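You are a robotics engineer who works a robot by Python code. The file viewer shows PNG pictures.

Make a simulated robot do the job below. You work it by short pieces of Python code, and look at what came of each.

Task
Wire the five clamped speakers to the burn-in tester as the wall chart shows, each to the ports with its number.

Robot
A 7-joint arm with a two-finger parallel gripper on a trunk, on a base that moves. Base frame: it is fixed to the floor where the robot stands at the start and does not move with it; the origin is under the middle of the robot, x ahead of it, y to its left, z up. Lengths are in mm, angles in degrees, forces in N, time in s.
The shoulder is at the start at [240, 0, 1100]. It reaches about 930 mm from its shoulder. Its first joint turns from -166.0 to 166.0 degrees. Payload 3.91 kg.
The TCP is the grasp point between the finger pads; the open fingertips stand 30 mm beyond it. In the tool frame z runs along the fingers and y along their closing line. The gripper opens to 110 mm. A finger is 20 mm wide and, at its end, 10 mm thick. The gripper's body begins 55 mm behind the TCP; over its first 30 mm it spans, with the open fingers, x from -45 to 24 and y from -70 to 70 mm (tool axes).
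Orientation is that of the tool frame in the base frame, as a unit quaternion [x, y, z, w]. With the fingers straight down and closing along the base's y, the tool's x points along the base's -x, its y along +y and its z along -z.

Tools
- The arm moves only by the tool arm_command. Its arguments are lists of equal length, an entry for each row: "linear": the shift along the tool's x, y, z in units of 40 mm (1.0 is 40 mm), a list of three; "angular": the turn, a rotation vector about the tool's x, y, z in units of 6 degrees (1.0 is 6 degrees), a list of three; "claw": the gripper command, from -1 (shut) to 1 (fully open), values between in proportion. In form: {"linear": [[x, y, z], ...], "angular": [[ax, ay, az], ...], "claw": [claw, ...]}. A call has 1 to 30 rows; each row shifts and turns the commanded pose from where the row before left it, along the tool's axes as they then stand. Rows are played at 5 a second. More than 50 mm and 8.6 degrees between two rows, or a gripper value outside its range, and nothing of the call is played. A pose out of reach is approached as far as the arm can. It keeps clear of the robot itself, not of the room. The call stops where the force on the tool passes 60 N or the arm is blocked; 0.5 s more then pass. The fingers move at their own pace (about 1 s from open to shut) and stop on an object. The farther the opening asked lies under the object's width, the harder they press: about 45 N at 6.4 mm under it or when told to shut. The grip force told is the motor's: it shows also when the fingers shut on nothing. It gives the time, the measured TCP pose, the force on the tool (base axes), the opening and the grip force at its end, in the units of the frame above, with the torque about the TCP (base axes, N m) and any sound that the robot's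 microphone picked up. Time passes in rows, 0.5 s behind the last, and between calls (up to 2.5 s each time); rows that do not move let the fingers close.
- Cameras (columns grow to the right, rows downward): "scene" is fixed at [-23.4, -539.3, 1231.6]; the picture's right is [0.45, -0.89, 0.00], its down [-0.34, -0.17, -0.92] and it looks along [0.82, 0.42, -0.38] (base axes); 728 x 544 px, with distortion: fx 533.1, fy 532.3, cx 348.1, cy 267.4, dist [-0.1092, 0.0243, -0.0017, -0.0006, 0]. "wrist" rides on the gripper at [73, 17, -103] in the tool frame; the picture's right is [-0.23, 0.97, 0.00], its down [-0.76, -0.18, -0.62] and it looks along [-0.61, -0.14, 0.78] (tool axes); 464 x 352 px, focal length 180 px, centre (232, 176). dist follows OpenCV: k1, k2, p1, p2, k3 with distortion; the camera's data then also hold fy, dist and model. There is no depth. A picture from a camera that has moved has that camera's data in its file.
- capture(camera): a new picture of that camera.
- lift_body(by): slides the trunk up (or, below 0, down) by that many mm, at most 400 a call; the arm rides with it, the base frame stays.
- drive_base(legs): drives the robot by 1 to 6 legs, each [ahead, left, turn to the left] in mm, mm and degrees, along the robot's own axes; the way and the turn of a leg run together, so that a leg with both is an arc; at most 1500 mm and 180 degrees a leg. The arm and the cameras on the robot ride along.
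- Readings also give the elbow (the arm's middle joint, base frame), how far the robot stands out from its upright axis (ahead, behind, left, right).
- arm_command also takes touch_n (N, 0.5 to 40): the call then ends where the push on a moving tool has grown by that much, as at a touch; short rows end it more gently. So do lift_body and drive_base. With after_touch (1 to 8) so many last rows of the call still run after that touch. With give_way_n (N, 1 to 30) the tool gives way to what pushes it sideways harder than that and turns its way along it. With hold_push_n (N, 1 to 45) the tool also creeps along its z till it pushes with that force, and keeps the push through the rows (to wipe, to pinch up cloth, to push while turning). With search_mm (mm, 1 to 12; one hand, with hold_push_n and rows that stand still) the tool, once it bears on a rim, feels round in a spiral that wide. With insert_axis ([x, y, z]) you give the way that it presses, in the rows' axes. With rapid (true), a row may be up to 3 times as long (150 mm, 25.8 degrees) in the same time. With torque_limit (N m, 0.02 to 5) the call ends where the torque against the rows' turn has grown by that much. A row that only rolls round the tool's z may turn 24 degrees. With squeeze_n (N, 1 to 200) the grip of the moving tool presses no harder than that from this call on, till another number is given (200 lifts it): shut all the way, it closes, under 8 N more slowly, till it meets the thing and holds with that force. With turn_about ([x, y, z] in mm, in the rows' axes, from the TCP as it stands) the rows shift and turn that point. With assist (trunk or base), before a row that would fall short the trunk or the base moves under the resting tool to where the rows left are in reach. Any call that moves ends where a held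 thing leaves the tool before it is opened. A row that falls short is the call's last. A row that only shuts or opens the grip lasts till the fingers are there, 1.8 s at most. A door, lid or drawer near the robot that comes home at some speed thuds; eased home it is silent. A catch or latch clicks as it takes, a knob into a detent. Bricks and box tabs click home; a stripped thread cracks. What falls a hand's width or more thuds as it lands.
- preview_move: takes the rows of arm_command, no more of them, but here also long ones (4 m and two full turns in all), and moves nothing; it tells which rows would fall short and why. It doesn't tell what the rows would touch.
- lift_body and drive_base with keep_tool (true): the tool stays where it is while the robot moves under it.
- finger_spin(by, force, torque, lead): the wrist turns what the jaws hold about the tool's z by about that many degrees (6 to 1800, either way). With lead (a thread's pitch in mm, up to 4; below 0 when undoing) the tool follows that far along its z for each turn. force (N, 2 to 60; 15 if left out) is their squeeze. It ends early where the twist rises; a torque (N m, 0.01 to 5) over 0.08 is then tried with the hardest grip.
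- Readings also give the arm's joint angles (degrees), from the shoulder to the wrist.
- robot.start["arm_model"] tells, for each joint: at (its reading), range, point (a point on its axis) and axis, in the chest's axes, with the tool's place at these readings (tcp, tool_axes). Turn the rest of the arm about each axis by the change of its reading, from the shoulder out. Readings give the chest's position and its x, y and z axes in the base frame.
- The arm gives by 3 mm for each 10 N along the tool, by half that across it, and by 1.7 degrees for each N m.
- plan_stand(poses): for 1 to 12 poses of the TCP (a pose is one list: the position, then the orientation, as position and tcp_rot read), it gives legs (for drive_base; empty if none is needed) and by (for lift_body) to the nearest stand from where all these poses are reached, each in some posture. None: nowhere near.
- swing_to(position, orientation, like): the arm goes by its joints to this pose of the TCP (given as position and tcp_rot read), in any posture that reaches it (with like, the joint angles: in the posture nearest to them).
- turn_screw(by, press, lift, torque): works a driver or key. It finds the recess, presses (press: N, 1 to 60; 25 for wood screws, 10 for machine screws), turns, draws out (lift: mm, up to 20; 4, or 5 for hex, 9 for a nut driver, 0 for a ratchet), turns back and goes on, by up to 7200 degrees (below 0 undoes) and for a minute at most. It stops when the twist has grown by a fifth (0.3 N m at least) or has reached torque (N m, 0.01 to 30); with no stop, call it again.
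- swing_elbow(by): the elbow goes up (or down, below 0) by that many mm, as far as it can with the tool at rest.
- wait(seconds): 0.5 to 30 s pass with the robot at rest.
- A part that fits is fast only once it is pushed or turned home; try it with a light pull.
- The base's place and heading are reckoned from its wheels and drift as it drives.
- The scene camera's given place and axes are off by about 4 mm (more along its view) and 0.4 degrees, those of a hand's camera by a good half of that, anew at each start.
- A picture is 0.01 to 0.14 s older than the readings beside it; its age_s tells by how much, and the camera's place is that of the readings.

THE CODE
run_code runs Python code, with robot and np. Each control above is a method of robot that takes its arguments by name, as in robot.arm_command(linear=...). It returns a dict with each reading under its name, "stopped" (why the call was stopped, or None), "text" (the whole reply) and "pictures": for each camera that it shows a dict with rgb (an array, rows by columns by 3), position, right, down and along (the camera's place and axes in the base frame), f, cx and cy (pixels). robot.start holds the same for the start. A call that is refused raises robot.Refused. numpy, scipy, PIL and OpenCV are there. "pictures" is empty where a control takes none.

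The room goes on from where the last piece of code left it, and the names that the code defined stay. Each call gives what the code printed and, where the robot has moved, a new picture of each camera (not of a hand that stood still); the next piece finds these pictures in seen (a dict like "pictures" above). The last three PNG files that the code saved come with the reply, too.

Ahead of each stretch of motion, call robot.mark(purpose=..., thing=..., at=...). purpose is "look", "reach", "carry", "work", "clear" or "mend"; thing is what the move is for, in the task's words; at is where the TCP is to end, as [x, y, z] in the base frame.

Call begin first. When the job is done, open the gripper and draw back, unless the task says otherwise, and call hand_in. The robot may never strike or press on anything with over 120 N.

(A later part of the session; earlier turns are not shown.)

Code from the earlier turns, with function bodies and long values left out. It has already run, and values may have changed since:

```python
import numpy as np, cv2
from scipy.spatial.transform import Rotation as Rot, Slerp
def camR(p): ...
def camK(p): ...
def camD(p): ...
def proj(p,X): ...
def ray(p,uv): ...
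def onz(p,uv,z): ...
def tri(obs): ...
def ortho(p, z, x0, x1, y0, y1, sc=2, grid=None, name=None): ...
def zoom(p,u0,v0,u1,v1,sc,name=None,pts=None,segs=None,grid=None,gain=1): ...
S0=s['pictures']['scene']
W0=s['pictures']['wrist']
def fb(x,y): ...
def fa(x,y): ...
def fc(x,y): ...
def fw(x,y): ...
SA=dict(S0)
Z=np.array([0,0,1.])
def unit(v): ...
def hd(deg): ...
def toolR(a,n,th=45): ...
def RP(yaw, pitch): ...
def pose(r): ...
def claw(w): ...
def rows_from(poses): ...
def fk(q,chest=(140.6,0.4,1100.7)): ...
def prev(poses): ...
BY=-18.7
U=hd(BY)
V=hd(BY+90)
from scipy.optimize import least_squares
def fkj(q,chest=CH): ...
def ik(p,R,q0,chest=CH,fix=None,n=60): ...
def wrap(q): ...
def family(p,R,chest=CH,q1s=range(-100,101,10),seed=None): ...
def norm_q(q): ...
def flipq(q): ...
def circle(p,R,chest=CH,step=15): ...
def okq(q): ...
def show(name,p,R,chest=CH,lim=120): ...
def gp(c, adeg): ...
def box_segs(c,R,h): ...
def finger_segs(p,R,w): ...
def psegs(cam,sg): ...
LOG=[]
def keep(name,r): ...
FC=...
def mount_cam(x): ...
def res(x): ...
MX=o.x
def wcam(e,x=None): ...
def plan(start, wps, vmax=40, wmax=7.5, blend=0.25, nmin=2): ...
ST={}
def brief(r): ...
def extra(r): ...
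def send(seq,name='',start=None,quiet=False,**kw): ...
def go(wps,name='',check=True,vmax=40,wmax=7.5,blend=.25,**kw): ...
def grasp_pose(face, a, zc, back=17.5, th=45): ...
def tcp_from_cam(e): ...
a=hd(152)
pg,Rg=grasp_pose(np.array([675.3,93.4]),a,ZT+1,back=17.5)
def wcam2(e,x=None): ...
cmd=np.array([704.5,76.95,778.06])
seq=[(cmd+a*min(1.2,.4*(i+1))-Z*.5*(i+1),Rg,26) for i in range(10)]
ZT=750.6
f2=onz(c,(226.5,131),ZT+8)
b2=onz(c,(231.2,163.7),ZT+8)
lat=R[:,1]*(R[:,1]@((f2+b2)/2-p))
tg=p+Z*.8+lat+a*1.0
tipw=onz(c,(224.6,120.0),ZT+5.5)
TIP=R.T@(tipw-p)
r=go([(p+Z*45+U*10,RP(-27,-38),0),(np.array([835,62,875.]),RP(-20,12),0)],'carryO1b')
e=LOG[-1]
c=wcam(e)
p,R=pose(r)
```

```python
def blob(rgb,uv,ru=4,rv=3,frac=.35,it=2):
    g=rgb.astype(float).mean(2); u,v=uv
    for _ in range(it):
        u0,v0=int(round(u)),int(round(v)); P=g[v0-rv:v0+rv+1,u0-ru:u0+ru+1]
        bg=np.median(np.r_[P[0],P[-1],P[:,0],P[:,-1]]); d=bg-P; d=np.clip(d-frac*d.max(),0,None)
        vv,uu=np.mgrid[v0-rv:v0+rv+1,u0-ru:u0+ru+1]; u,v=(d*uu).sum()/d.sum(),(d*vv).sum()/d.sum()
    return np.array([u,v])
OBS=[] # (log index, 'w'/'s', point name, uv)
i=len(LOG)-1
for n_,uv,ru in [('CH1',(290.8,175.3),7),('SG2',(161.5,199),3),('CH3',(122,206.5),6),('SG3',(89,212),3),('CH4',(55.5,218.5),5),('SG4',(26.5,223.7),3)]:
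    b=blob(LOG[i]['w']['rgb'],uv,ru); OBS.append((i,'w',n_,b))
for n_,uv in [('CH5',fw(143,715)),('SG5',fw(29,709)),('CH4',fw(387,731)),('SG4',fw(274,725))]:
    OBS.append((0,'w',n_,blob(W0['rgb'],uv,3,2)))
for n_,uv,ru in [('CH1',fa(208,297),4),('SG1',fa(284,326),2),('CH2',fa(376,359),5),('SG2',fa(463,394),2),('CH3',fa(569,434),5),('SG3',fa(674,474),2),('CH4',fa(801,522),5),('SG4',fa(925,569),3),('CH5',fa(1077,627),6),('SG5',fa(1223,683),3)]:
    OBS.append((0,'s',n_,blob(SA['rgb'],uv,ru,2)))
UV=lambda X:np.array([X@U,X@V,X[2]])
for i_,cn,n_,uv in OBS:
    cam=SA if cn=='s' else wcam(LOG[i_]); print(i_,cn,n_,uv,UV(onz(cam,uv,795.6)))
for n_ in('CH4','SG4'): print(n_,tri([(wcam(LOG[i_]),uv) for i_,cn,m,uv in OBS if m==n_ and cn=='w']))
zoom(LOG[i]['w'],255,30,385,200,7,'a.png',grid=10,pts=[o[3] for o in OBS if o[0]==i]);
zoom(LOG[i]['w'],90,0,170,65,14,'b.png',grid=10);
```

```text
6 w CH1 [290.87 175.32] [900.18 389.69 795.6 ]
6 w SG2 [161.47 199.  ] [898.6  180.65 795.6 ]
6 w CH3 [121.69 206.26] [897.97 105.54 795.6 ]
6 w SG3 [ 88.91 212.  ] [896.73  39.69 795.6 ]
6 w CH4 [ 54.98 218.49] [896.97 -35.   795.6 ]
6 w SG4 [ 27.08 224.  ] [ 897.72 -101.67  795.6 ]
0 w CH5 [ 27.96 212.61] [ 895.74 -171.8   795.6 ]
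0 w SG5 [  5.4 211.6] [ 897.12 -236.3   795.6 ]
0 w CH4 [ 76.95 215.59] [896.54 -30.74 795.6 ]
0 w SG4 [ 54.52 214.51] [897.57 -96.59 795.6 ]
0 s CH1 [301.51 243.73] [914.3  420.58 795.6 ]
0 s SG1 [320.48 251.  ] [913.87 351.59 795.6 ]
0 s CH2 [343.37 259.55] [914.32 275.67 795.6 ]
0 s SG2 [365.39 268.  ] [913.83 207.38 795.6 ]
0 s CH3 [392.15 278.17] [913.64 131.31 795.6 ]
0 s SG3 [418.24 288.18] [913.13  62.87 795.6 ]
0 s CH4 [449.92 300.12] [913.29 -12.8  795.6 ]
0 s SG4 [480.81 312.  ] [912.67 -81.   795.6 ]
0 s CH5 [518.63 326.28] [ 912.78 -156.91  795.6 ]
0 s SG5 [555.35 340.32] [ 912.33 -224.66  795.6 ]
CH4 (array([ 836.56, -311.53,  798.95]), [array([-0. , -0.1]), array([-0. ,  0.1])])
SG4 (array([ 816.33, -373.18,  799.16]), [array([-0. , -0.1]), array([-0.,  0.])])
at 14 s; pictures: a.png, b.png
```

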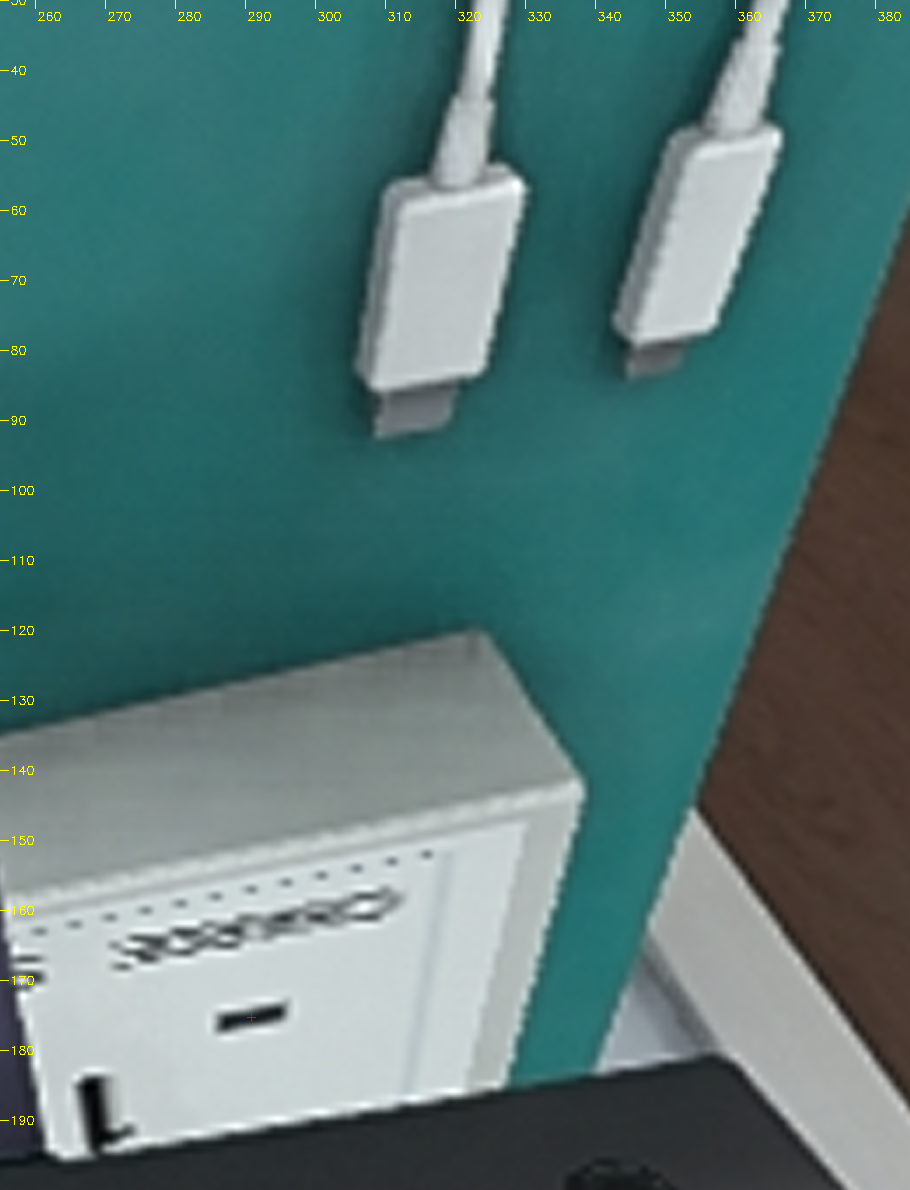

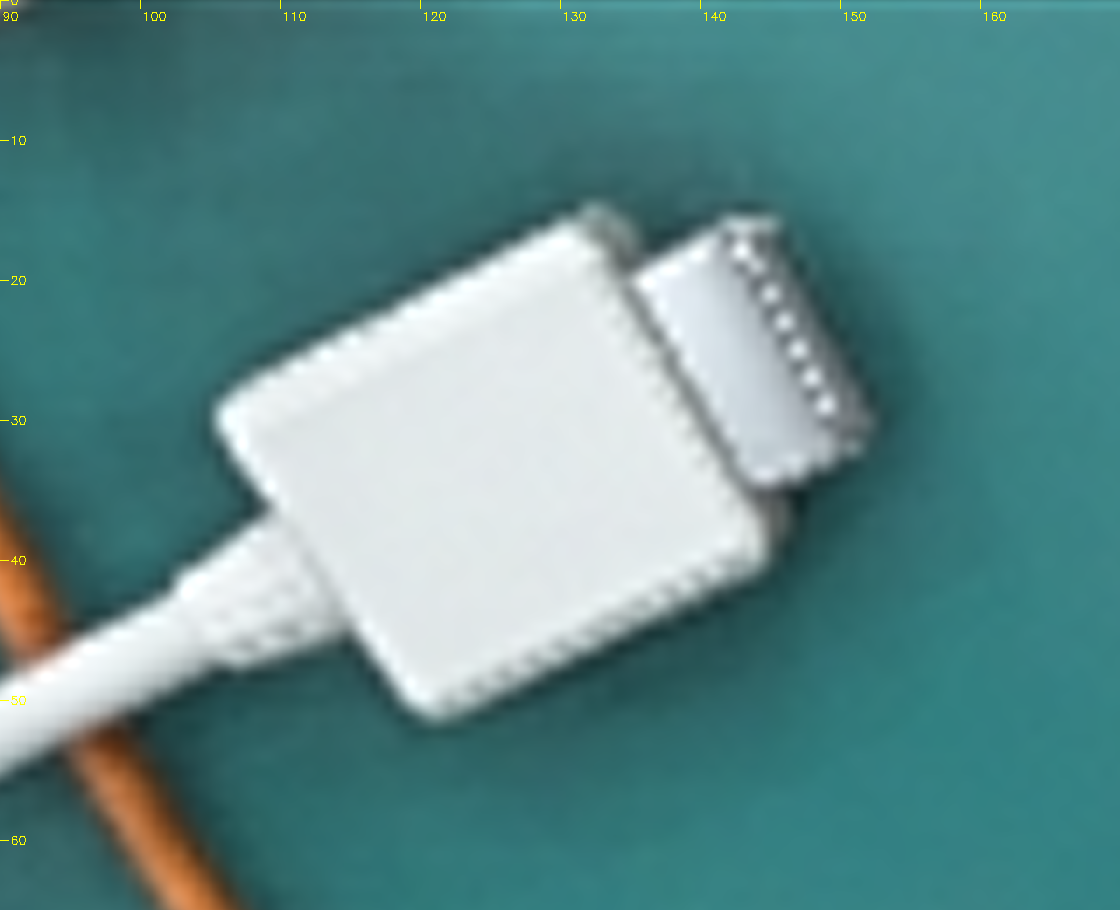

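```python
B=lambda u,v,z:U*u+V*v+Z*z
RI=RP(BY,45)
def tcp_for(tip,R=None,T=None): return tip-(RI if R is None else R)@(TIP if T is None else T)
port=B(893.5,322.5,799)
r=go([(tcp_for(port+Z*14),RI,0)],'aboveSG1',vmax=30)
e=LOG[-1]; c=wcam(e); p,R=pose(r); print(tcp_from_cam(e)[0]-p)
zoom(c,0,0,464,260,3,'a.png',grid=20); zoom(e['s'],180,140,420,340,6,'b.png',grid=20);
zoom(c,185,80,275,170,11,'c.png',grid=5,pts=[proj(c,port),proj(c,p+R@TIP)]);
```

```text
aboveSG1 6 rows t 15.6 p [927.4, 29.2, 859.8] F [1.1, -0.7, 0.1] T [0.01, 0.03, 0.04] w 10.4 gf 45 q [-48, 100, 115, 89, -70, -25, -41] stop None | joints allow a turn about the tool's z of: [300.0, -180.0]
    err [-0.11  3.14  0.68] [-0.08  0.09 -0.02]
[ 1.05  0.38 -0.57]
at 16 s; pictures: scene, wrist, a.png, b.png, c.png
```

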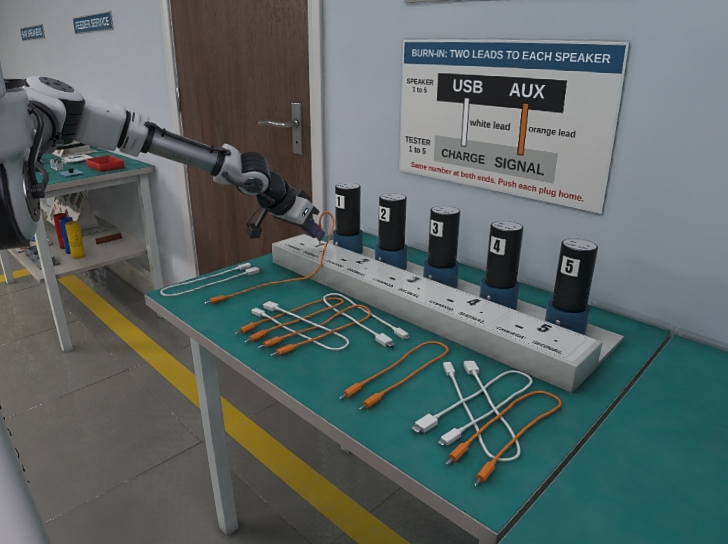

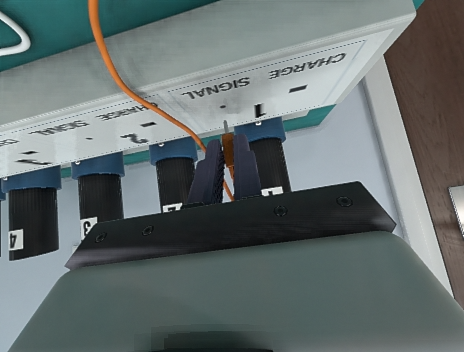

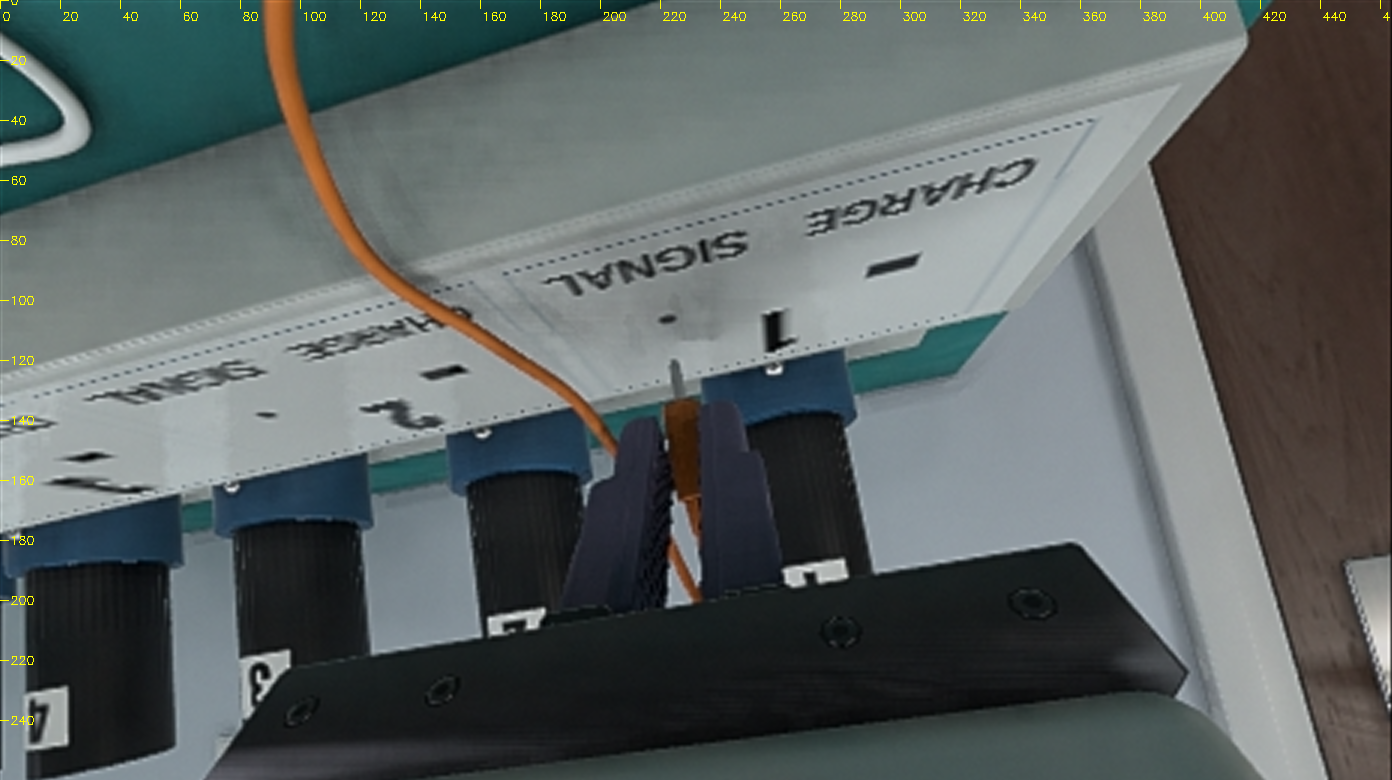

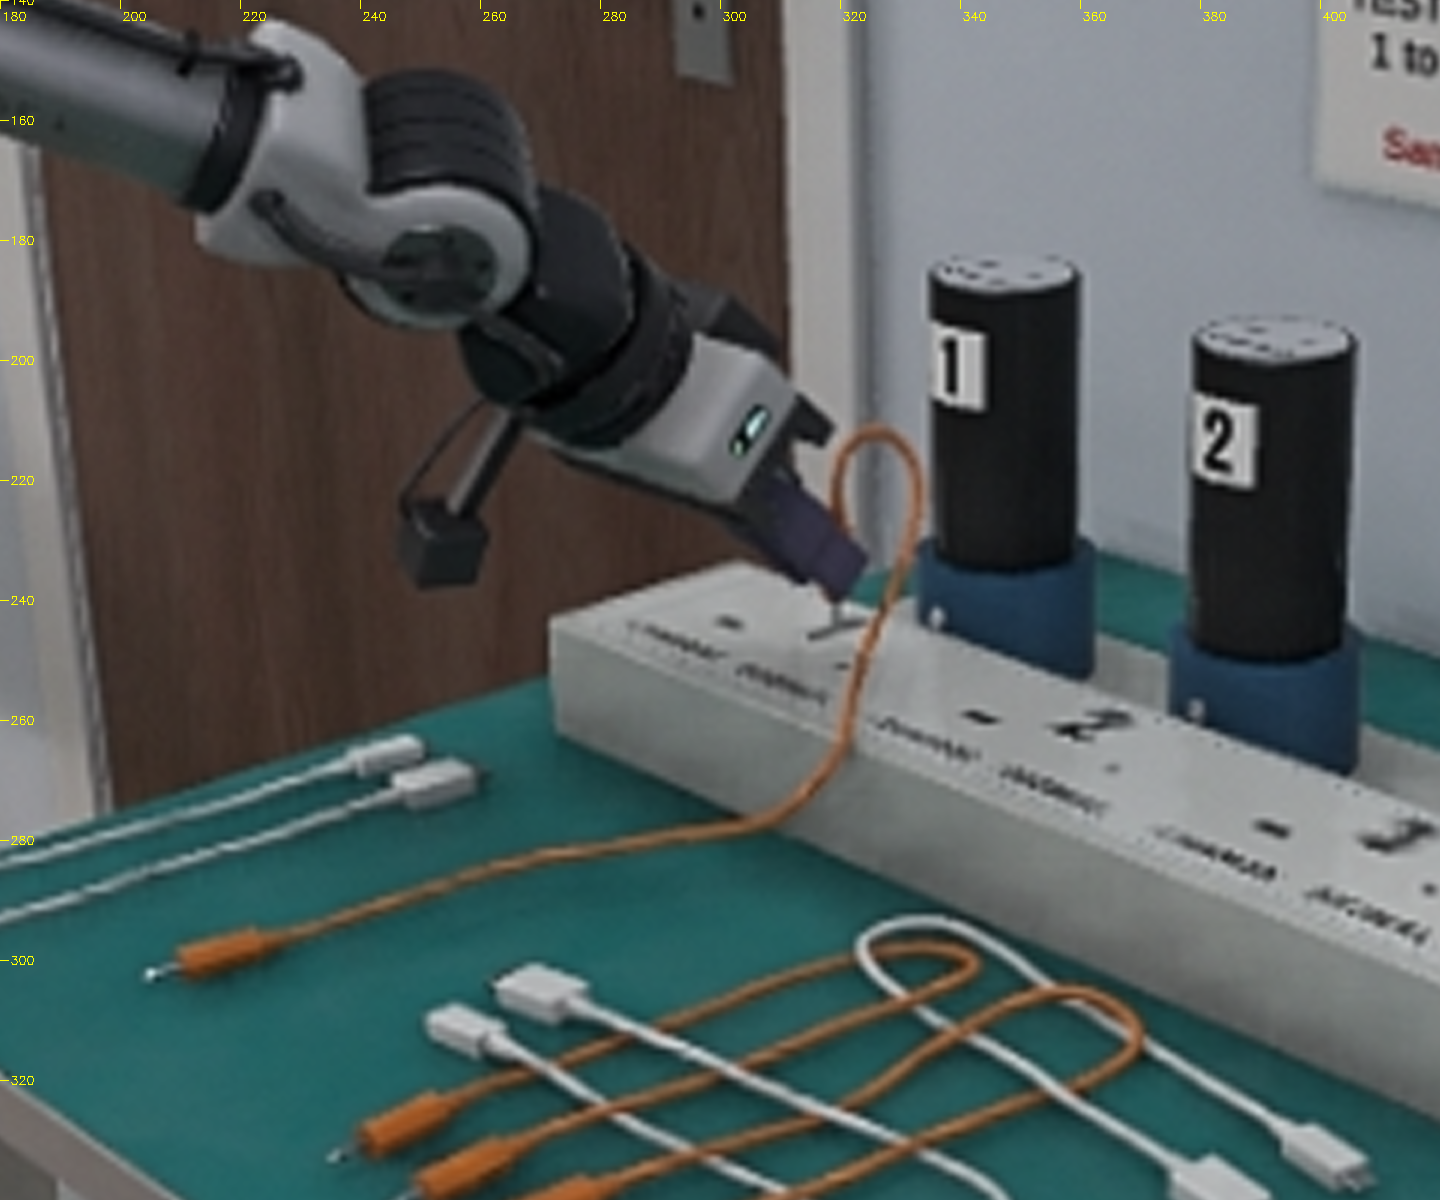

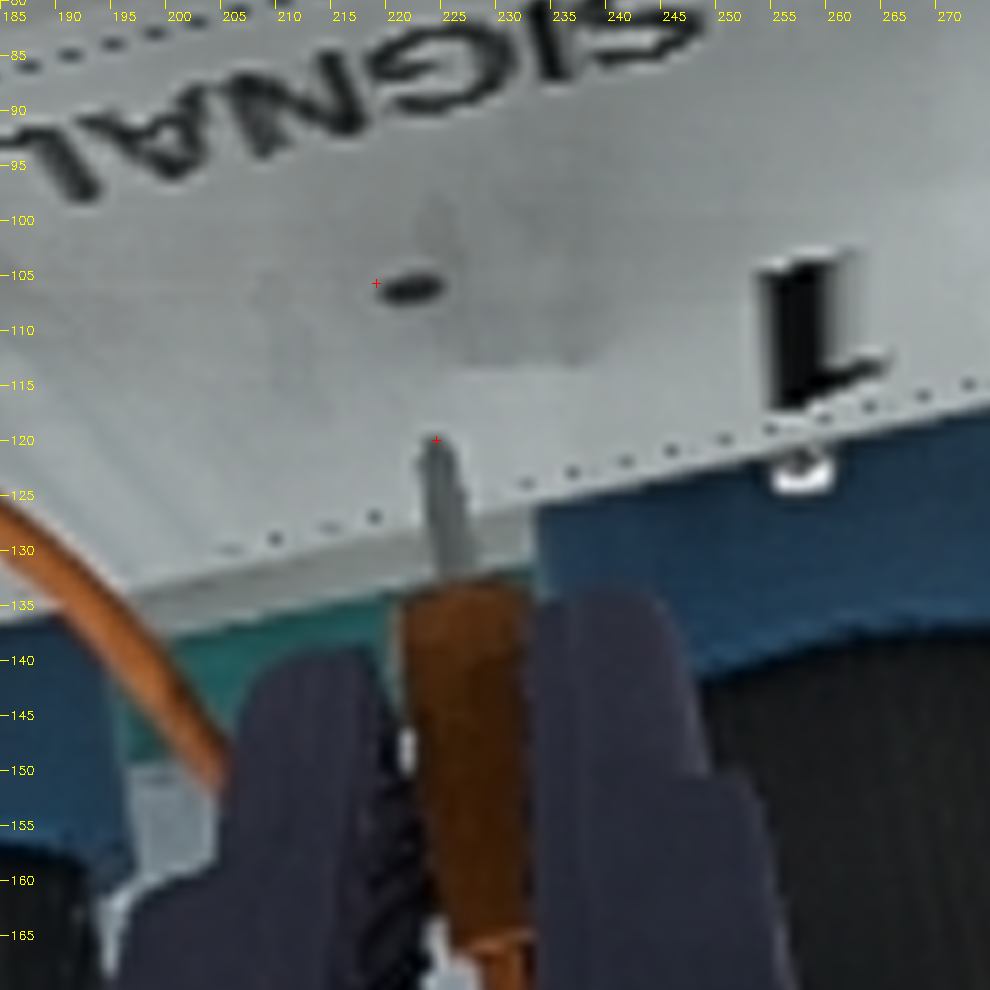

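```python
cc=robot.capture(camera='wrist'); w2=cc['pictures']['wrist']; print(cc['taken'] if not isinstance(cc['taken'],dict) else list(cc['taken']))
print(w2['position'],e['w']['position'],w2['along']-e['w']['along'],w2['age_s'],e['w']['age_s'])
print(blob(w2['rgb'],(222.3,106.2),5,3),blob(e['w']['rgb'],(222.3,106.2),5,3))
print(seen['wrist']['position'],blob(seen['wrist']['rgb'],(222.3,106.2),5,3))
for e_ in LOG:
    p,R=pose(e_['r']); p2,R2=tcp_from_cam(e_); p3,R3,_,_=fkj(e_['r']['joint angles'],np.array(e_['r']['chest position']))
    print(e_['name'],p,'cam-tcp',p2-p,np.degrees(Rot.from_matrix(R2@R.T).as_rotvec()),'fk-tcp',p3-p,np.degrees(Rot.from_matrix(R3@R.T).as_rotvec()),e_['r']['chest position'])
```

```text
[816.   85.6 880.3] [816.   85.6 880.3] [0. 0. 0.] 0.039 0.039
[222.45 106.36] [222.45 106.37]
[816.   85.6 880.3] [222.45 106.36]
start [ 590.8  226.8 1049.7] cam-tcp [ 0.39  0.13 -1.57] [-0.06 -0.09 -0.  ] fk-tcp [-0.56  0.02 -0.04] [-0.05  0.09 -0.09] [140.6, 0.4, 1100.7]
preO1b [700.1  79.9 887. ] cam-tcp [ 2.44  0.04 -1.32] [ 0.08  0.06 -0.04] fk-tcp [1.67 0.31 1.32] [ 0.12  0.11 -0.1 ] [140.6, 0.3, 1100.3]
nearO1b [701.6  79.9 805.5] cam-tcp [ 1.58  0.7  -1.05] [-0.05 -0.2   0.16] fk-tcp [-0.07 -0.42 -0.26] [-0.05 -0.06 -0.02] [140.2, 0.1, 1100.5]
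touchO1b [704.8  76.6 779.2] cam-tcp [ 1.22  0.34 -1.78] [ 0.07 -0.15  0.01] fk-tcp [ 0.17 -0.44  0.19] [ 0.06  0.03 -0.18] [140.2, -0.6, 1104.0]
touchO1b2 [704.8  76.5 779.2] cam-tcp [ 1.14  0.42 -1.79] [ 0.07 -0.16  0.01] fk-tcp [ 0.17 -0.34  0.09] [ 0.12 -0.01 -0.11] [140.2, -0.6, 1103.9]
gripO1b [704.   78.  779.4] cam-tcp [ 1.55  0.42 -1.28] [ 0.06 -0.09  0.08] fk-tcp [-0.25 -1.22  1.01] [-0.08 -0.03 -0.09] [140.2, -0.6, 1104.0]
carryO1b [836.2  61.2 874.9] cam-tcp [ 1.57  1.59 -3.24] [-0.05 -0.11  0.1 ] fk-tcp [-1.12  1.1   0.32] [ 0.03 -0.01  0.  ] [139.2, -0.2, 1104.3]
aboveSG1 [927.4  29.2 859.8] cam-tcp [ 1.05  0.38 -0.57] [-0.08 -0.09  0.04] fk-tcp [-0.88 -0.34  1.41] [ 0.02 -0.17 -0.01] [139.2, -0.2, 1104.5]
at 16 s; pictures: none, as the robot has not moved
```

```python
i=len(LOG)-1
for n_,uv,ru,rv in [('CH1',(297.5,88.5),12,7),('SG1',(222.4,106.3),5,3),('CH2',(148,124),10,5),('SG2',(88.7,138),5,3),('CH3',(28.5,152),11,4)]:
    OBS.append((i,'w',n_,blob(LOG[i]['w']['rgb'],uv,ru,rv)))
pins={'o1a':{0:fw(1002,314),1:(266.8,147.4),2:(267.8,125.5),3:(267.8,108.3),'s':fb(326,333)},
'o1b':{0:fw(922,295),1:(240.8,150.5),2:(230,133.3),3:(224.6,118.3),'s':fb(360,373)},
'o2a':{0:fw(713,256),1:(179.6,164.4),2:(145.3,157),3:(126.4,147.2),'s':(234.6,333.4)},
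'o2b':{0:fw(632,239),2:(118.5,164.4),3:(96,156.3),'s':(244.2,341.6)},
'o3a':{0:fw(562,244),2:(95,178.2),3:(69.6,172.3),'s':(257.5,347.4)},
'o3b':{0:fw(484,239),1:(122.3,183.3),2:(70,188.2),3:(40.7,184.5),'s':(270.2,354.8)},
'o4a':{0:fw(92,201),1:(38.5,210.3),'s':fc(99,391)}}
for n_,d in pins.items():
    for k,uv in d.items(): OBS.append((0 if k=='s' else k,'s' if k=='s' else 'w',n_,np.array(uv)))
lib5=r'''
def pat(T,name):
    k=int(name[2])-1; u=hd(T[3]); v=hd(T[3]+90); o=np.array([T[0],T[1],T[2]])
    if name[:2]=='CH': return o-v*T[4]*k
    if name[:2]=='SG': return o-v*(T[4]*k+T[5])
    if name[:2]=='UC': return o+u*T[6]+Z*T[7]-v*(T[4]*k+T[8]-T[9]/2)
    if name[:2]=='AX': return o+u*T[6]+Z*T[7]-v*(T[4]*k+T[8]+T[9]/2)
def ispat(n): return n[:2] in('CH','SG','UC','AX') and len(n)==3
def mkcam(p,R,x,rgb=None):
    c=mount_cam(x); return dict(position=p+R@c['position'],right=R@c['right'],down=R@c['down'],along=R@c['along'],f=180.+x[6],cx=231.5+x[7],cy=175.5+x[8],rgb=rgb)
def mkscene(x,rgb=None):
    R=camR(S0)@Rot.from_rotvec(np.radians(x[3:6])).as_matrix(); d=dict(S0); d.update(position=S0['position']+x[:3],right=R[:,0],down=R[:,1],along=R[:,2])
    if rgb is not None: d['rgb']=rgb
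    return d
def BA(sr=.55,sc=.55,verbose=True):
    global CAL
    views=sorted({o[0] for o in OBS if o[1]=='w'}); free=sorted({o[2] for o in OBS if not ispat(o[2])})
    X0={}
    for n in free:
        X0[n]=CAL['pts'][n] if n in CAL['pts'] else tri([(mkscene(CAL['sx']) if o[1]=='s' else mkcam(*pose(LOG[o[0]]['r']),CAL['mx']),o[3]) for o in OBS if o[2]==n])[0]
    x0=np.r_[CAL['mx'],CAL['sx'],CAL['T'],CAL['off'],np.concatenate([CAL['dv'].get(v,np.zeros(6)) for v in views]),np.concatenate([X0[n] for n in free])]
    PR={v:pose(LOG[v]['r']) for v in views}; PC={v:tcp_from_cam(LOG[v]) for v in views}
    dC={v:np.r_[PC[v][0]-PR[v][0],np.degrees(Rot.from_matrix(PC[v][1]@PR[v][1].T).as_rotvec())] for v in views}
    grp={}
    for j,o in enumerate(OBS): grp.setdefault('s' if o[1]=='s' else o[0],[]).append(o)
    def un(x):
        dv={v:x[31+6*j:37+6*j] for j,v in enumerate(views)}; b=31+6*len(views)
        return x[:9],x[9:15],x[15:25],x[25:31],dv,{n:x[b+3*j:b+3*j+3] for j,n in enumerate(free)}
    def res(x,show=False):
        mx,sx,T,off,dv,pts=un(x); out=[]
        for g,os_ in grp.items():
            cam=mkscene(sx) if g=='s' else mkcam(PR[g][0]+dv[g][:3],Rot.from_rotvec(np.radians(dv[g][3:])).as_matrix()@PR[g][1],mx)
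            P=np.array([pat(T,o[2]) if ispat(o[2]) else pts[o[2]] for o in os_]); d=proj(cam,P)-np.array([o[3] for o in os_])
            out.append((d/np.array([[(.25 if o[2][:2] in('CH','SG') else .35) if ispat(o[2]) else .5] for o in os_])).ravel())
            if show and (g=='s' or g in views[-3:] or np.abs(d).max()>1): print(g,' '.join('%s(%.1f,%.1f)'%(o[2],*q) for o,q in zip(os_,d)))
        c=mkcam(np.zeros(3),np.eye(3),mx); out.append(np.concatenate([(proj(c,P)-uv)/.6 for P,uv in FC]))
        out+=[mx[:3]/2,mx[3:6]/.25,[(mx[6]+.2)/.1,mx[7]/.3,mx[8]/.3],sx[:3]/4,sx[3:]/.4,(T[4:]-[140,66,115,124,33,28])/[.5,3,20,20,5,5],off[:3]/3,off[3:]/.2]
        for v in views: out+=[dv[v][:3]/sr,dv[v][3:]/.1,(dv[v]+off-dC[v])/([sc]*3+[.1]*3)]
        return np.concatenate(out)
    o=least_squares(res,x0,loss='soft_l1',f_scale=2); mx,sx,T,off,dv,pts=un(o.x)
    CAL=dict(mx=mx,sx=sx,T=T,off=off,dv=dv,pts=pts)
    if verbose:
        res(o.x,True); sd=np.sqrt(np.diag(np.linalg.inv(o.jac.T@o.jac)))
        print('cost',round(o.cost,1),'mx',mx,'sx',sx,'\nT',T,'sd',sd[15:25],'\noff',off,'mx sd',sd[:6])
    return o
def best(i):
    e=LOG[i]; p,R=pose(e['r']); i=i%len(LOG)
    if i in CAL['dv']: d=CAL['dv'][i]
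    else:
        p2,R2=tcp_from_cam(e); d=WC*(np.r_[p2-p,np.degrees(Rot.from_matrix(R2@R.T).as_rotvec())]-CAL['off'])
    return p+d[:3],Rot.from_rotvec(np.radians(d[3:])).as_matrix()@R
def WCAM(i=-1): return mkcam(*best(i),CAL['mx'],LOG[i]['w']['rgb'])
def SCAM(i=-1): return mkscene(CAL['sx'],LOG[i]['s']['rgb'])
WC=.5
'''
open('lib5.py','w').write(lib5); exec(lib5)
CAL=dict(mx=np.r_[MX,0,0,0],sx=np.zeros(6),T=np.r_[B(893,388.5,799),BY,140,66,115,124,33,28],off=np.zeros(6),dv={},pts={})
for sr,sc in((.8,.1),(.1,.8),(.55,.55)):
    o=BA(sr,sc)
for v,d in CAL['dv'].items(): print(v,d)
print(CAL['pts'])
```

```text
6 CH1(0.2,0.2) SG2(-0.1,0.2) CH3(0.2,0.2) SG3(0.2,0.4) CH4(0.1,0.1) SG4(-0.4,-0.2)
s CH1(0.1,0.1) SG1(-0.0,-0.0) CH2(-0.1,0.1) SG2(-0.0,0.0) CH3(0.1,0.1) SG3(0.0,-0.0) CH4(0.1,0.1) SG4(0.0,-0.1) CH5(-0.0,-0.0) SG5(-0.1,-0.1) o1a(-0.5,-0.1) o1b(-0.2,-0.2) o2a(0.5,-0.2) o2b(0.1,0.0) o3a(0.1,-0.0) o3b(-0.1,-0.0) o4a(-0.2,0.2)
7 CH1(0.0,-0.1) SG1(-0.0,-0.1) CH2(-0.6,0.0) SG2(0.2,-0.0) CH3(0.0,-0.0)
3 o1a(0.5,-0.0) o1b(0.2,-0.1) o2a(0.5,-0.1) o2b(0.2,-0.1) o3a(0.0,0.1) o3b(0.1,0.0)
cost 42.0 mx [ 1.3   2.53 -1.16 -0.3   0.2  -0.08 -0.21 -0.14 -0.22] sx [ 2.77  0.69  1.29 -0.46  0.12  0.19] 
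T [972.38  83.07 800.24 -18.61 139.62  65.8  115.   124.    33.    28.  ] sd [ 0.86  0.52  0.57  0.12  0.32  0.24 20.   20.    5.    5.  ] 
off [ 1.37  0.5  -1.5   0.01 -0.09  0.04] mx sd [0.39 0.42 0.54 0.14 0.09 0.08]
6 CH1(0.4,-0.1) SG2(0.3,-0.1) CH3(0.4,-0.0) SG3(0.4,0.2) CH4(0.1,0.0) SG4(-0.5,-0.2)
s CH1(0.0,0.0) SG1(-0.0,-0.0) CH2(-0.0,0.1) SG2(0.0,0.1) CH3(0.1,0.1) SG3(0.1,-0.0) CH4(0.2,0.1) SG4(0.1,-0.1) CH5(-0.0,-0.0) SG5(-0.1,-0.1) o1a(-0.7,-0.0) o1b(-0.4,-0.2) o2a(0.4,-0.2) o2b(0.1,-0.0) o3a(0.1,-0.1) o3b(-0.2,-0.1) o4a(-0.3,0.2)
7 CH1(0.0,0.0) SG1(-0.1,-0.0) CH2(-0.7,0.1) SG2(0.1,0.0) CH3(-0.0,-0.0)
1 o1a(0.2,0.7) o1b(0.0,1.1) o2a(-0.1,0.2) o3b(0.3,0.6) o4a(-0.1,0.2)
3 o1a(0.2,-0.1) o1b(-0.0,-0.2) o2a(0.5,-0.2) o2b(0.3,-0.1) o3a(0.1,0.0) o3b(0.2,-0.2)
cost 45.7 mx [ 0.18  2.44 -0.85 -0.05  0.1  -0.15 -0.22 -0.42 -0.05] sx [ 0.38  1.03  3.05 -0.54  0.23  0.25] 
T [973.47  82.8  799.21 -18.65 139.91  65.9  115.   124.    33.    28.  ] sd [ 0.78  0.37  0.44  0.12  0.31  0.25 20.   20.    5.    5.  ] 
off [ 1.35  0.5  -1.5   0.   -0.09  0.03] mx sd [0.38 0.39 0.51 0.13 0.1  0.08]
6 CH1(0.1,-0.0) SG2(-0.0,0.0) CH3(0.2,0.0) SG3(0.3,0.3) CH4(0.1,0.1) SG4(-0.4,-0.2)
s CH1(0.1,0.0) SG1(-0.0,-0.0) CH2(-0.0,0.1) SG2(0.0,0.0) CH3(0.1,0.1) SG3(0.0,-0.0) CH4(0.1,0.1) SG4(0.1,-0.1) CH5(-0.1,-0.0) SG5(-0.1,-0.1) o1a(-0.6,-0.1) o1b(-0.4,-0.2) o2a(0.5,-0.2) o2b(0.1,0.0) o3a(0.0,0.0) o3b(-0.2,-0.0) o4a(-0.2,0.2)
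7 CH1(0.1,-0.0) SG1(-0.0,-0.1) CH2(-0.5,0.1) SG2(0.2,0.0) CH3(0.0,-0.0)
3 o1a(0.2,-0.0) o1b(-0.1,-0.1) o2a(0.3,-0.1) o2b(0.1,-0.0) o3a(-0.1,0.1) o3b(0.1,-0.0)
cost 33.5 mx [ 0.36  2.65 -0.67 -0.13  0.09 -0.09 -0.21 -0.21 -0.09] sx [ 0.57  1.25  1.93 -0.5   0.23  0.25] 
T [973.37  82.72 799.35 -18.72 139.87  65.94 115.   124.    33.    28.  ] sd [ 0.88  0.51  0.63  0.13  0.32  0.25 20.   20.    5.    5.  ] 
off [ 1.34  0.48 -1.5   0.   -0.09  0.04] mx sd [0.46 0.4  0.56 0.15 0.1  0.08]
0 [-0.63 -0.17 -0.04 -0.03  0.03 -0.05]
1 [ 0.9  -0.34 -0.01  0.04  0.05 -0.04]
2 [-0.03 -0.25  0.26 -0.04 -0.04  0.07]
3 [-0.02  0.18 -0.24  0.05 -0.03 -0.02]
6 [ 0.42  0.99 -0.4  -0.05 -0.03  0.05]
7 [-0.51 -0.19  0.34 -0.05  0.02  0.01]
{'o1a': array([681.51, 132.46, 757.64]), 'o1b': array([663.38,  99.6 , 756.51]), 'o2a': array([624.41,  12.51, 757.  ]), 'o2b': array([609.79, -18.57, 755.72]), 'o3a': array([604.45, -50.53, 755.79]), 'o3b': array([594.07, -83.22, 756.2 ]), 'o4a': array([ 541.47, -240.11,  755.88])}
at 16 s; pictures: none, as the robot has not moved
```

```python
NT=np.array([1,0,-1.])/np.sqrt(2); AT=np.array([1,0,1.])/np.sqrt(2)
def in_tool(uv,nn):
    c=mkcam(np.zeros(3),np.eye(3),CAL['mx']); d=ray(c,uv); return c['position']+d*(nn-c['position']@NT)/(d@NT)
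TIP=in_tool((224.5,119.7),-23.3); FACE=in_tool((226.2,133),-23.3+5); print(TIP,TIP@AT,FACE@AT,FACE)
port=pat(CAL['T'],'SG1'); BY=CAL['T'][3]; U=hd(BY); V=hd(BY+90); RI=RP(BY,45)
pb,Rb=best(-1); print('tip now',UV(pb+Rb@TIP-port))
robot.mark(purpose='work',thing='push orange plug home in SIGNAL 1',at=tcp_for(port-Z*14).round(1).tolist())
seq=[(tcp_for(port+Z*dz),RI,0) for dz in (11,7,4.5,3,2,1,0,-1,-2,-3,-4.5,-6,-7.5,-9,-10.5,-12,-13,-14,-15,-16)]
r=send(seq,'insSG1',start=(pb,Rb,0),touch_n=4)
pb,Rb=best(-1); print('tip now',UV(pb+Rb@TIP-port))
c=WCAM(); zoom(c,185,80,275,170,11,'c.png',grid=5,pts=[proj(c,port),proj(c,pb+Rb@TIP)]);
```

```text
[16.29  0.31 49.24] 46.33403166218714 32.34706100850302 [ 9.93  0.53 35.81]
tip now [-3.54  0.34 14.43]
insSG1 20 rows t 18.8 p [929.0, 26.8, 841.5] F [1.1, 2.5, -1.9] T [0.16, -0.04, 0.06] w 10.4 gf 45 q [-48, 96, 115, 88, -64, -26, -44] stop stopped in row 13: the force on the tool changed by as much as was asked; the commanded pose now lies on the row's line, as far along as the tool got | joints allow a turn about the tool's z of: [300.0, -180.0] | stopped in row 13: the force on the tool changed by as much as was asked; the commanded pose now lies on the row's line, as far along as the tool got
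    err [-1.05 -0.65 11.82] [ 0.54 -0.74  0.3 ]
tip now [-0.55  0.28 -4.32]
at 19 s; pictures: scene, wrist, c.png
```

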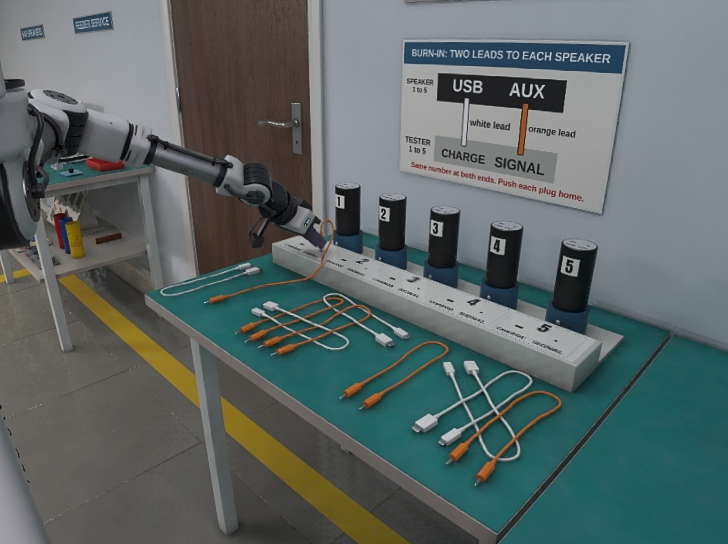

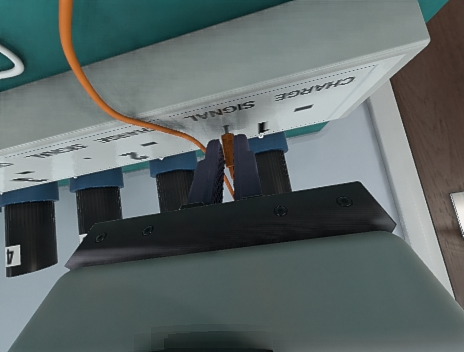

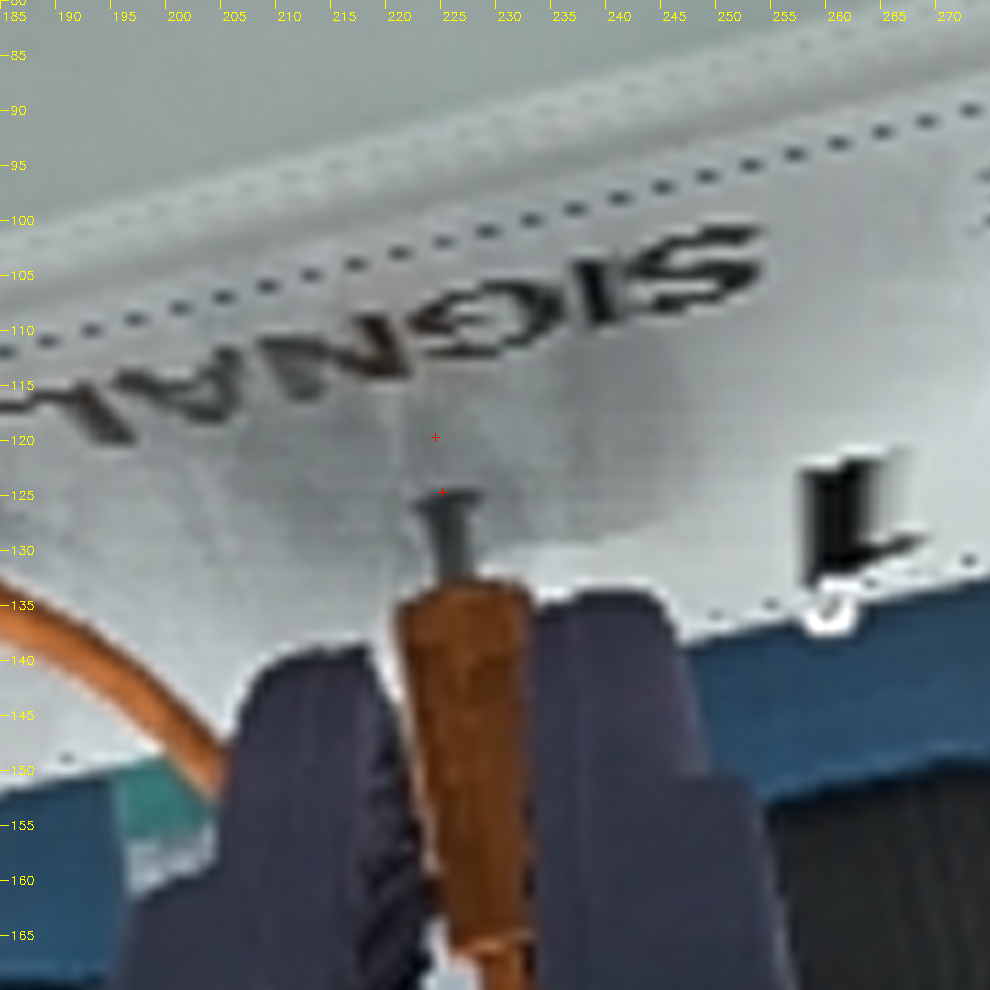

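```python
def still(n,name,w=0,**kw):
    r=robot.arm_command(linear=[[0,0,0]]*n,angular=[[0,0,0]]*n,claw=[claw(w)]*n,**kw)
    ST['cur']=(*pose(r),w); ST['r']=r; print(name,brief(r),'|',extra(r)); keep(name,r); return r
r=still(8,'pushSG1',hold_push_n=18,insert_axis=AT.tolist())
pb,Rb=best(-1); print('tip now',UV(pb+Rb@TIP-port),np.degrees(Rot.from_matrix(Rb@RI.T).as_rotvec()))
c=WCAM(); zoom(c,185,80,275,170,11,'c.png',grid=5,pts=[proj(c,port),proj(c,pb+Rb@TIP)]);
```

```text
pushSG1 t 20.6 p [929.2, 27.0, 830.8] F [-1.6, 3.8, 17.2] T [-0.04, -0.34, 0.09] w 10.4 gf 45 q [-48, 94, 115, 87, -62, -25, -44] stop None | mean force: [-0.82, 3.36, 10.27] | joints allow a turn about the tool's z of: [300.0, -180.0] | heard: snap
tip now [  0.17  -0.09 -13.77] [ 0.09 -1.36 -0.04]
at 21 s; pictures: scene, wrist, c.png
```

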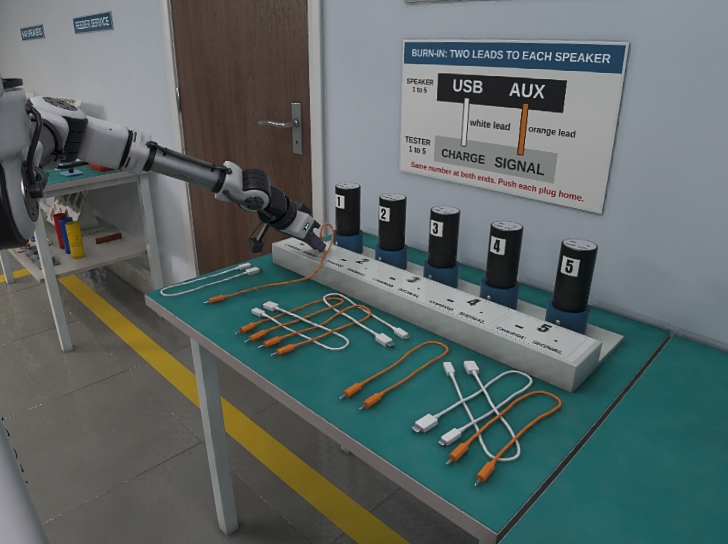

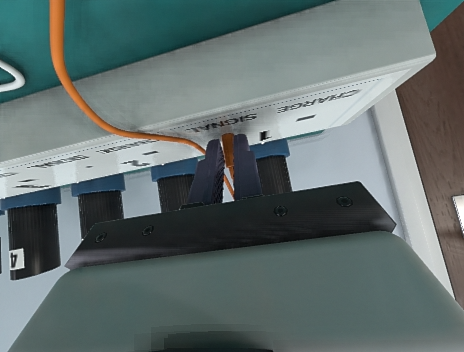

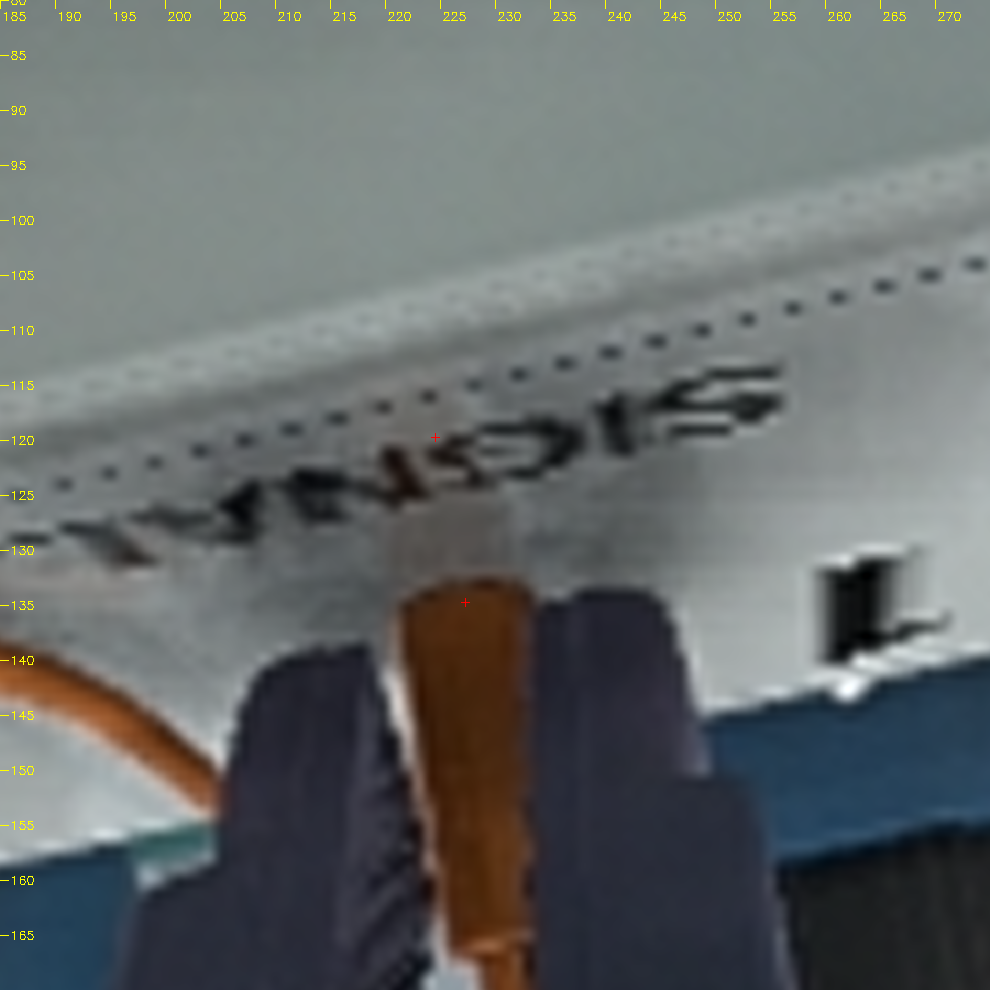

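```python
def rel(ds,name,w=0,**kw):
    # ds: shifts in tool axes (mm); w: opening or list of openings
    ws=w if isinstance(w,(list,tuple)) else [w]*len(ds)
    r=robot.arm_command(linear=[(np.asarray(d,float)/40).tolist() for d in ds],angular=[[0,0,0]]*len(ds),claw=[claw(x) for x in ws],**kw)
    ST['cur']=(*pose(r),ws[-1]); ST['r']=r; print(name,brief(r),'|',extra(r)); keep(name,r); return r
r=rel([-AT*2.2,-AT*1.5,-AT*.8,AT*0,AT*0],'pullSG1')
pb,Rb=best(-1); print('tip now',UV(pb+Rb@TIP-port),np.degrees(Rot.from_matrix(Rb@RI.T).as_rotvec()))
c=WCAM(); zoom(c,185,80,275,170,11,'c.png',grid=5,pts=[proj(c,port),proj(c,pb+Rb@TIP)]);
```

```text
pullSG1 t 21.7 p [929.4, 26.9, 831.0] F [-0.9, 4.1, 9.8] T [0.05, -0.18, 0.11] w 10.4 gf 45 q [-48, 95, 115, 87, -63, -25, -44] stop None | mean force: [-2.07, 4.49, 10.15] | joints allow a turn about the tool's z of: [300.0, -180.0]
tip now [ -0.29   0.38 -13.95] [ 0.06 -0.83  0.1 ]
at 22 s; pictures: scene, wrist, c.png
```

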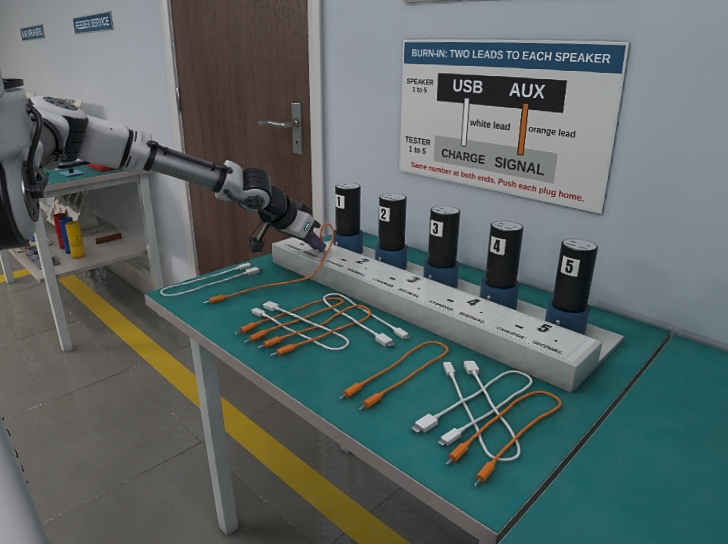

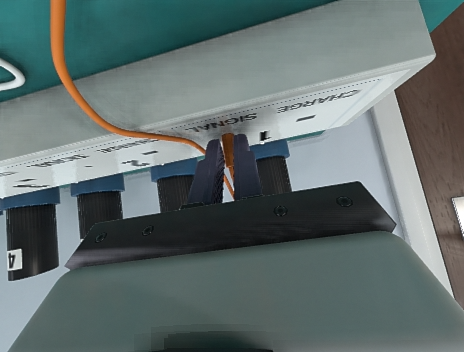

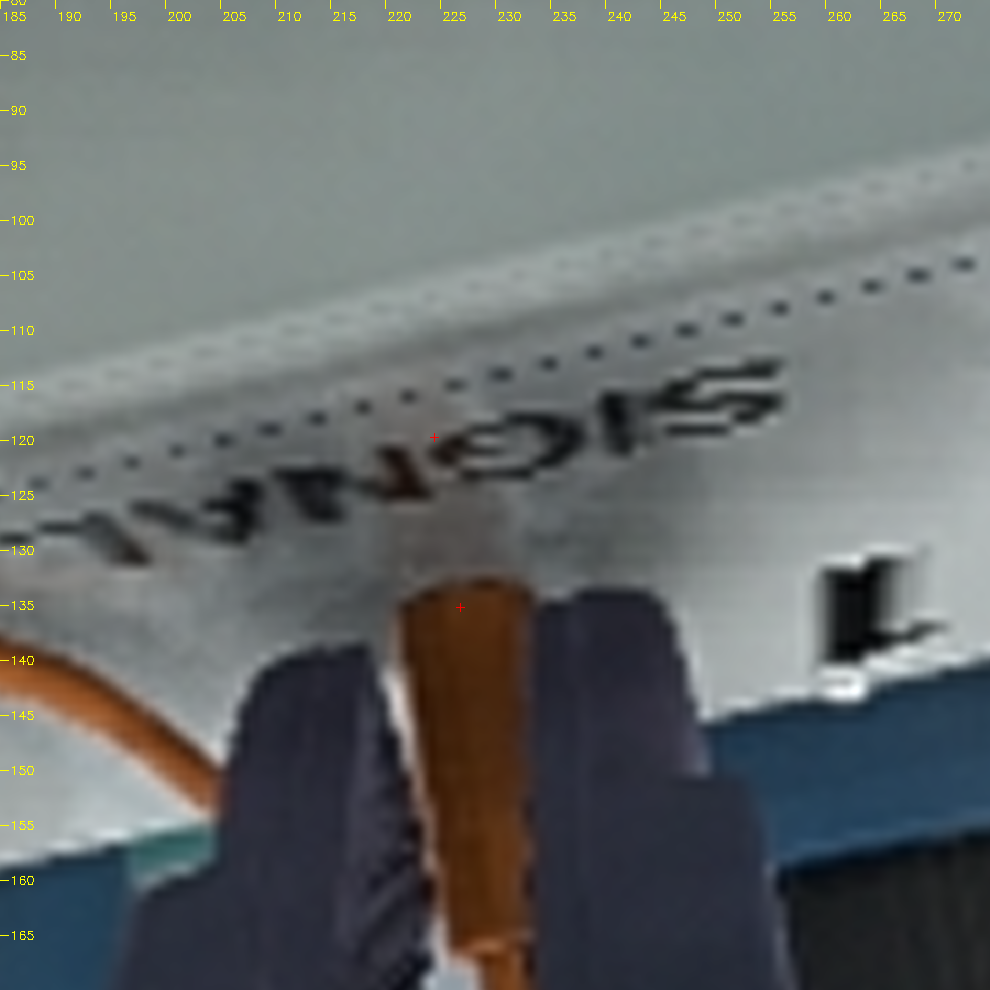

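```python
YT=np.array([0,1.,0])
r=rel([-AT*3+YT*.5,-AT*2.8+YT*.5,-AT*1.7,AT*0,AT*0],'pullSG1')
pb,Rb=best(-1); print('tip now',UV(pb+Rb@TIP-port),np.degrees(Rot.from_matrix(Rb@RI.T).as_rotvec()))
c=WCAM(); zoom(c,185,80,275,170,11,'c.png',grid=5,pts=[proj(c,port),proj(c,pb+Rb@TIP)]);
```

```text
pullSG1 t 22.8 p [929.6, 27.2, 832.4] F [2.6, 1.1, -3.7] T [0.03, -0.06, 0.04] w 10.4 gf 45 q [-48, 95, 115, 87, -65, -25, -42] stop None | mean force: [2.97, 1.24, -3.86] | joints allow a turn about the tool's z of: [300.0, -180.0]
tip now [ -0.06   0.22 -13.14] [ 0.09 -0.29 -0.05]
at 23 s; pictures: scene, wrist, c.png
```

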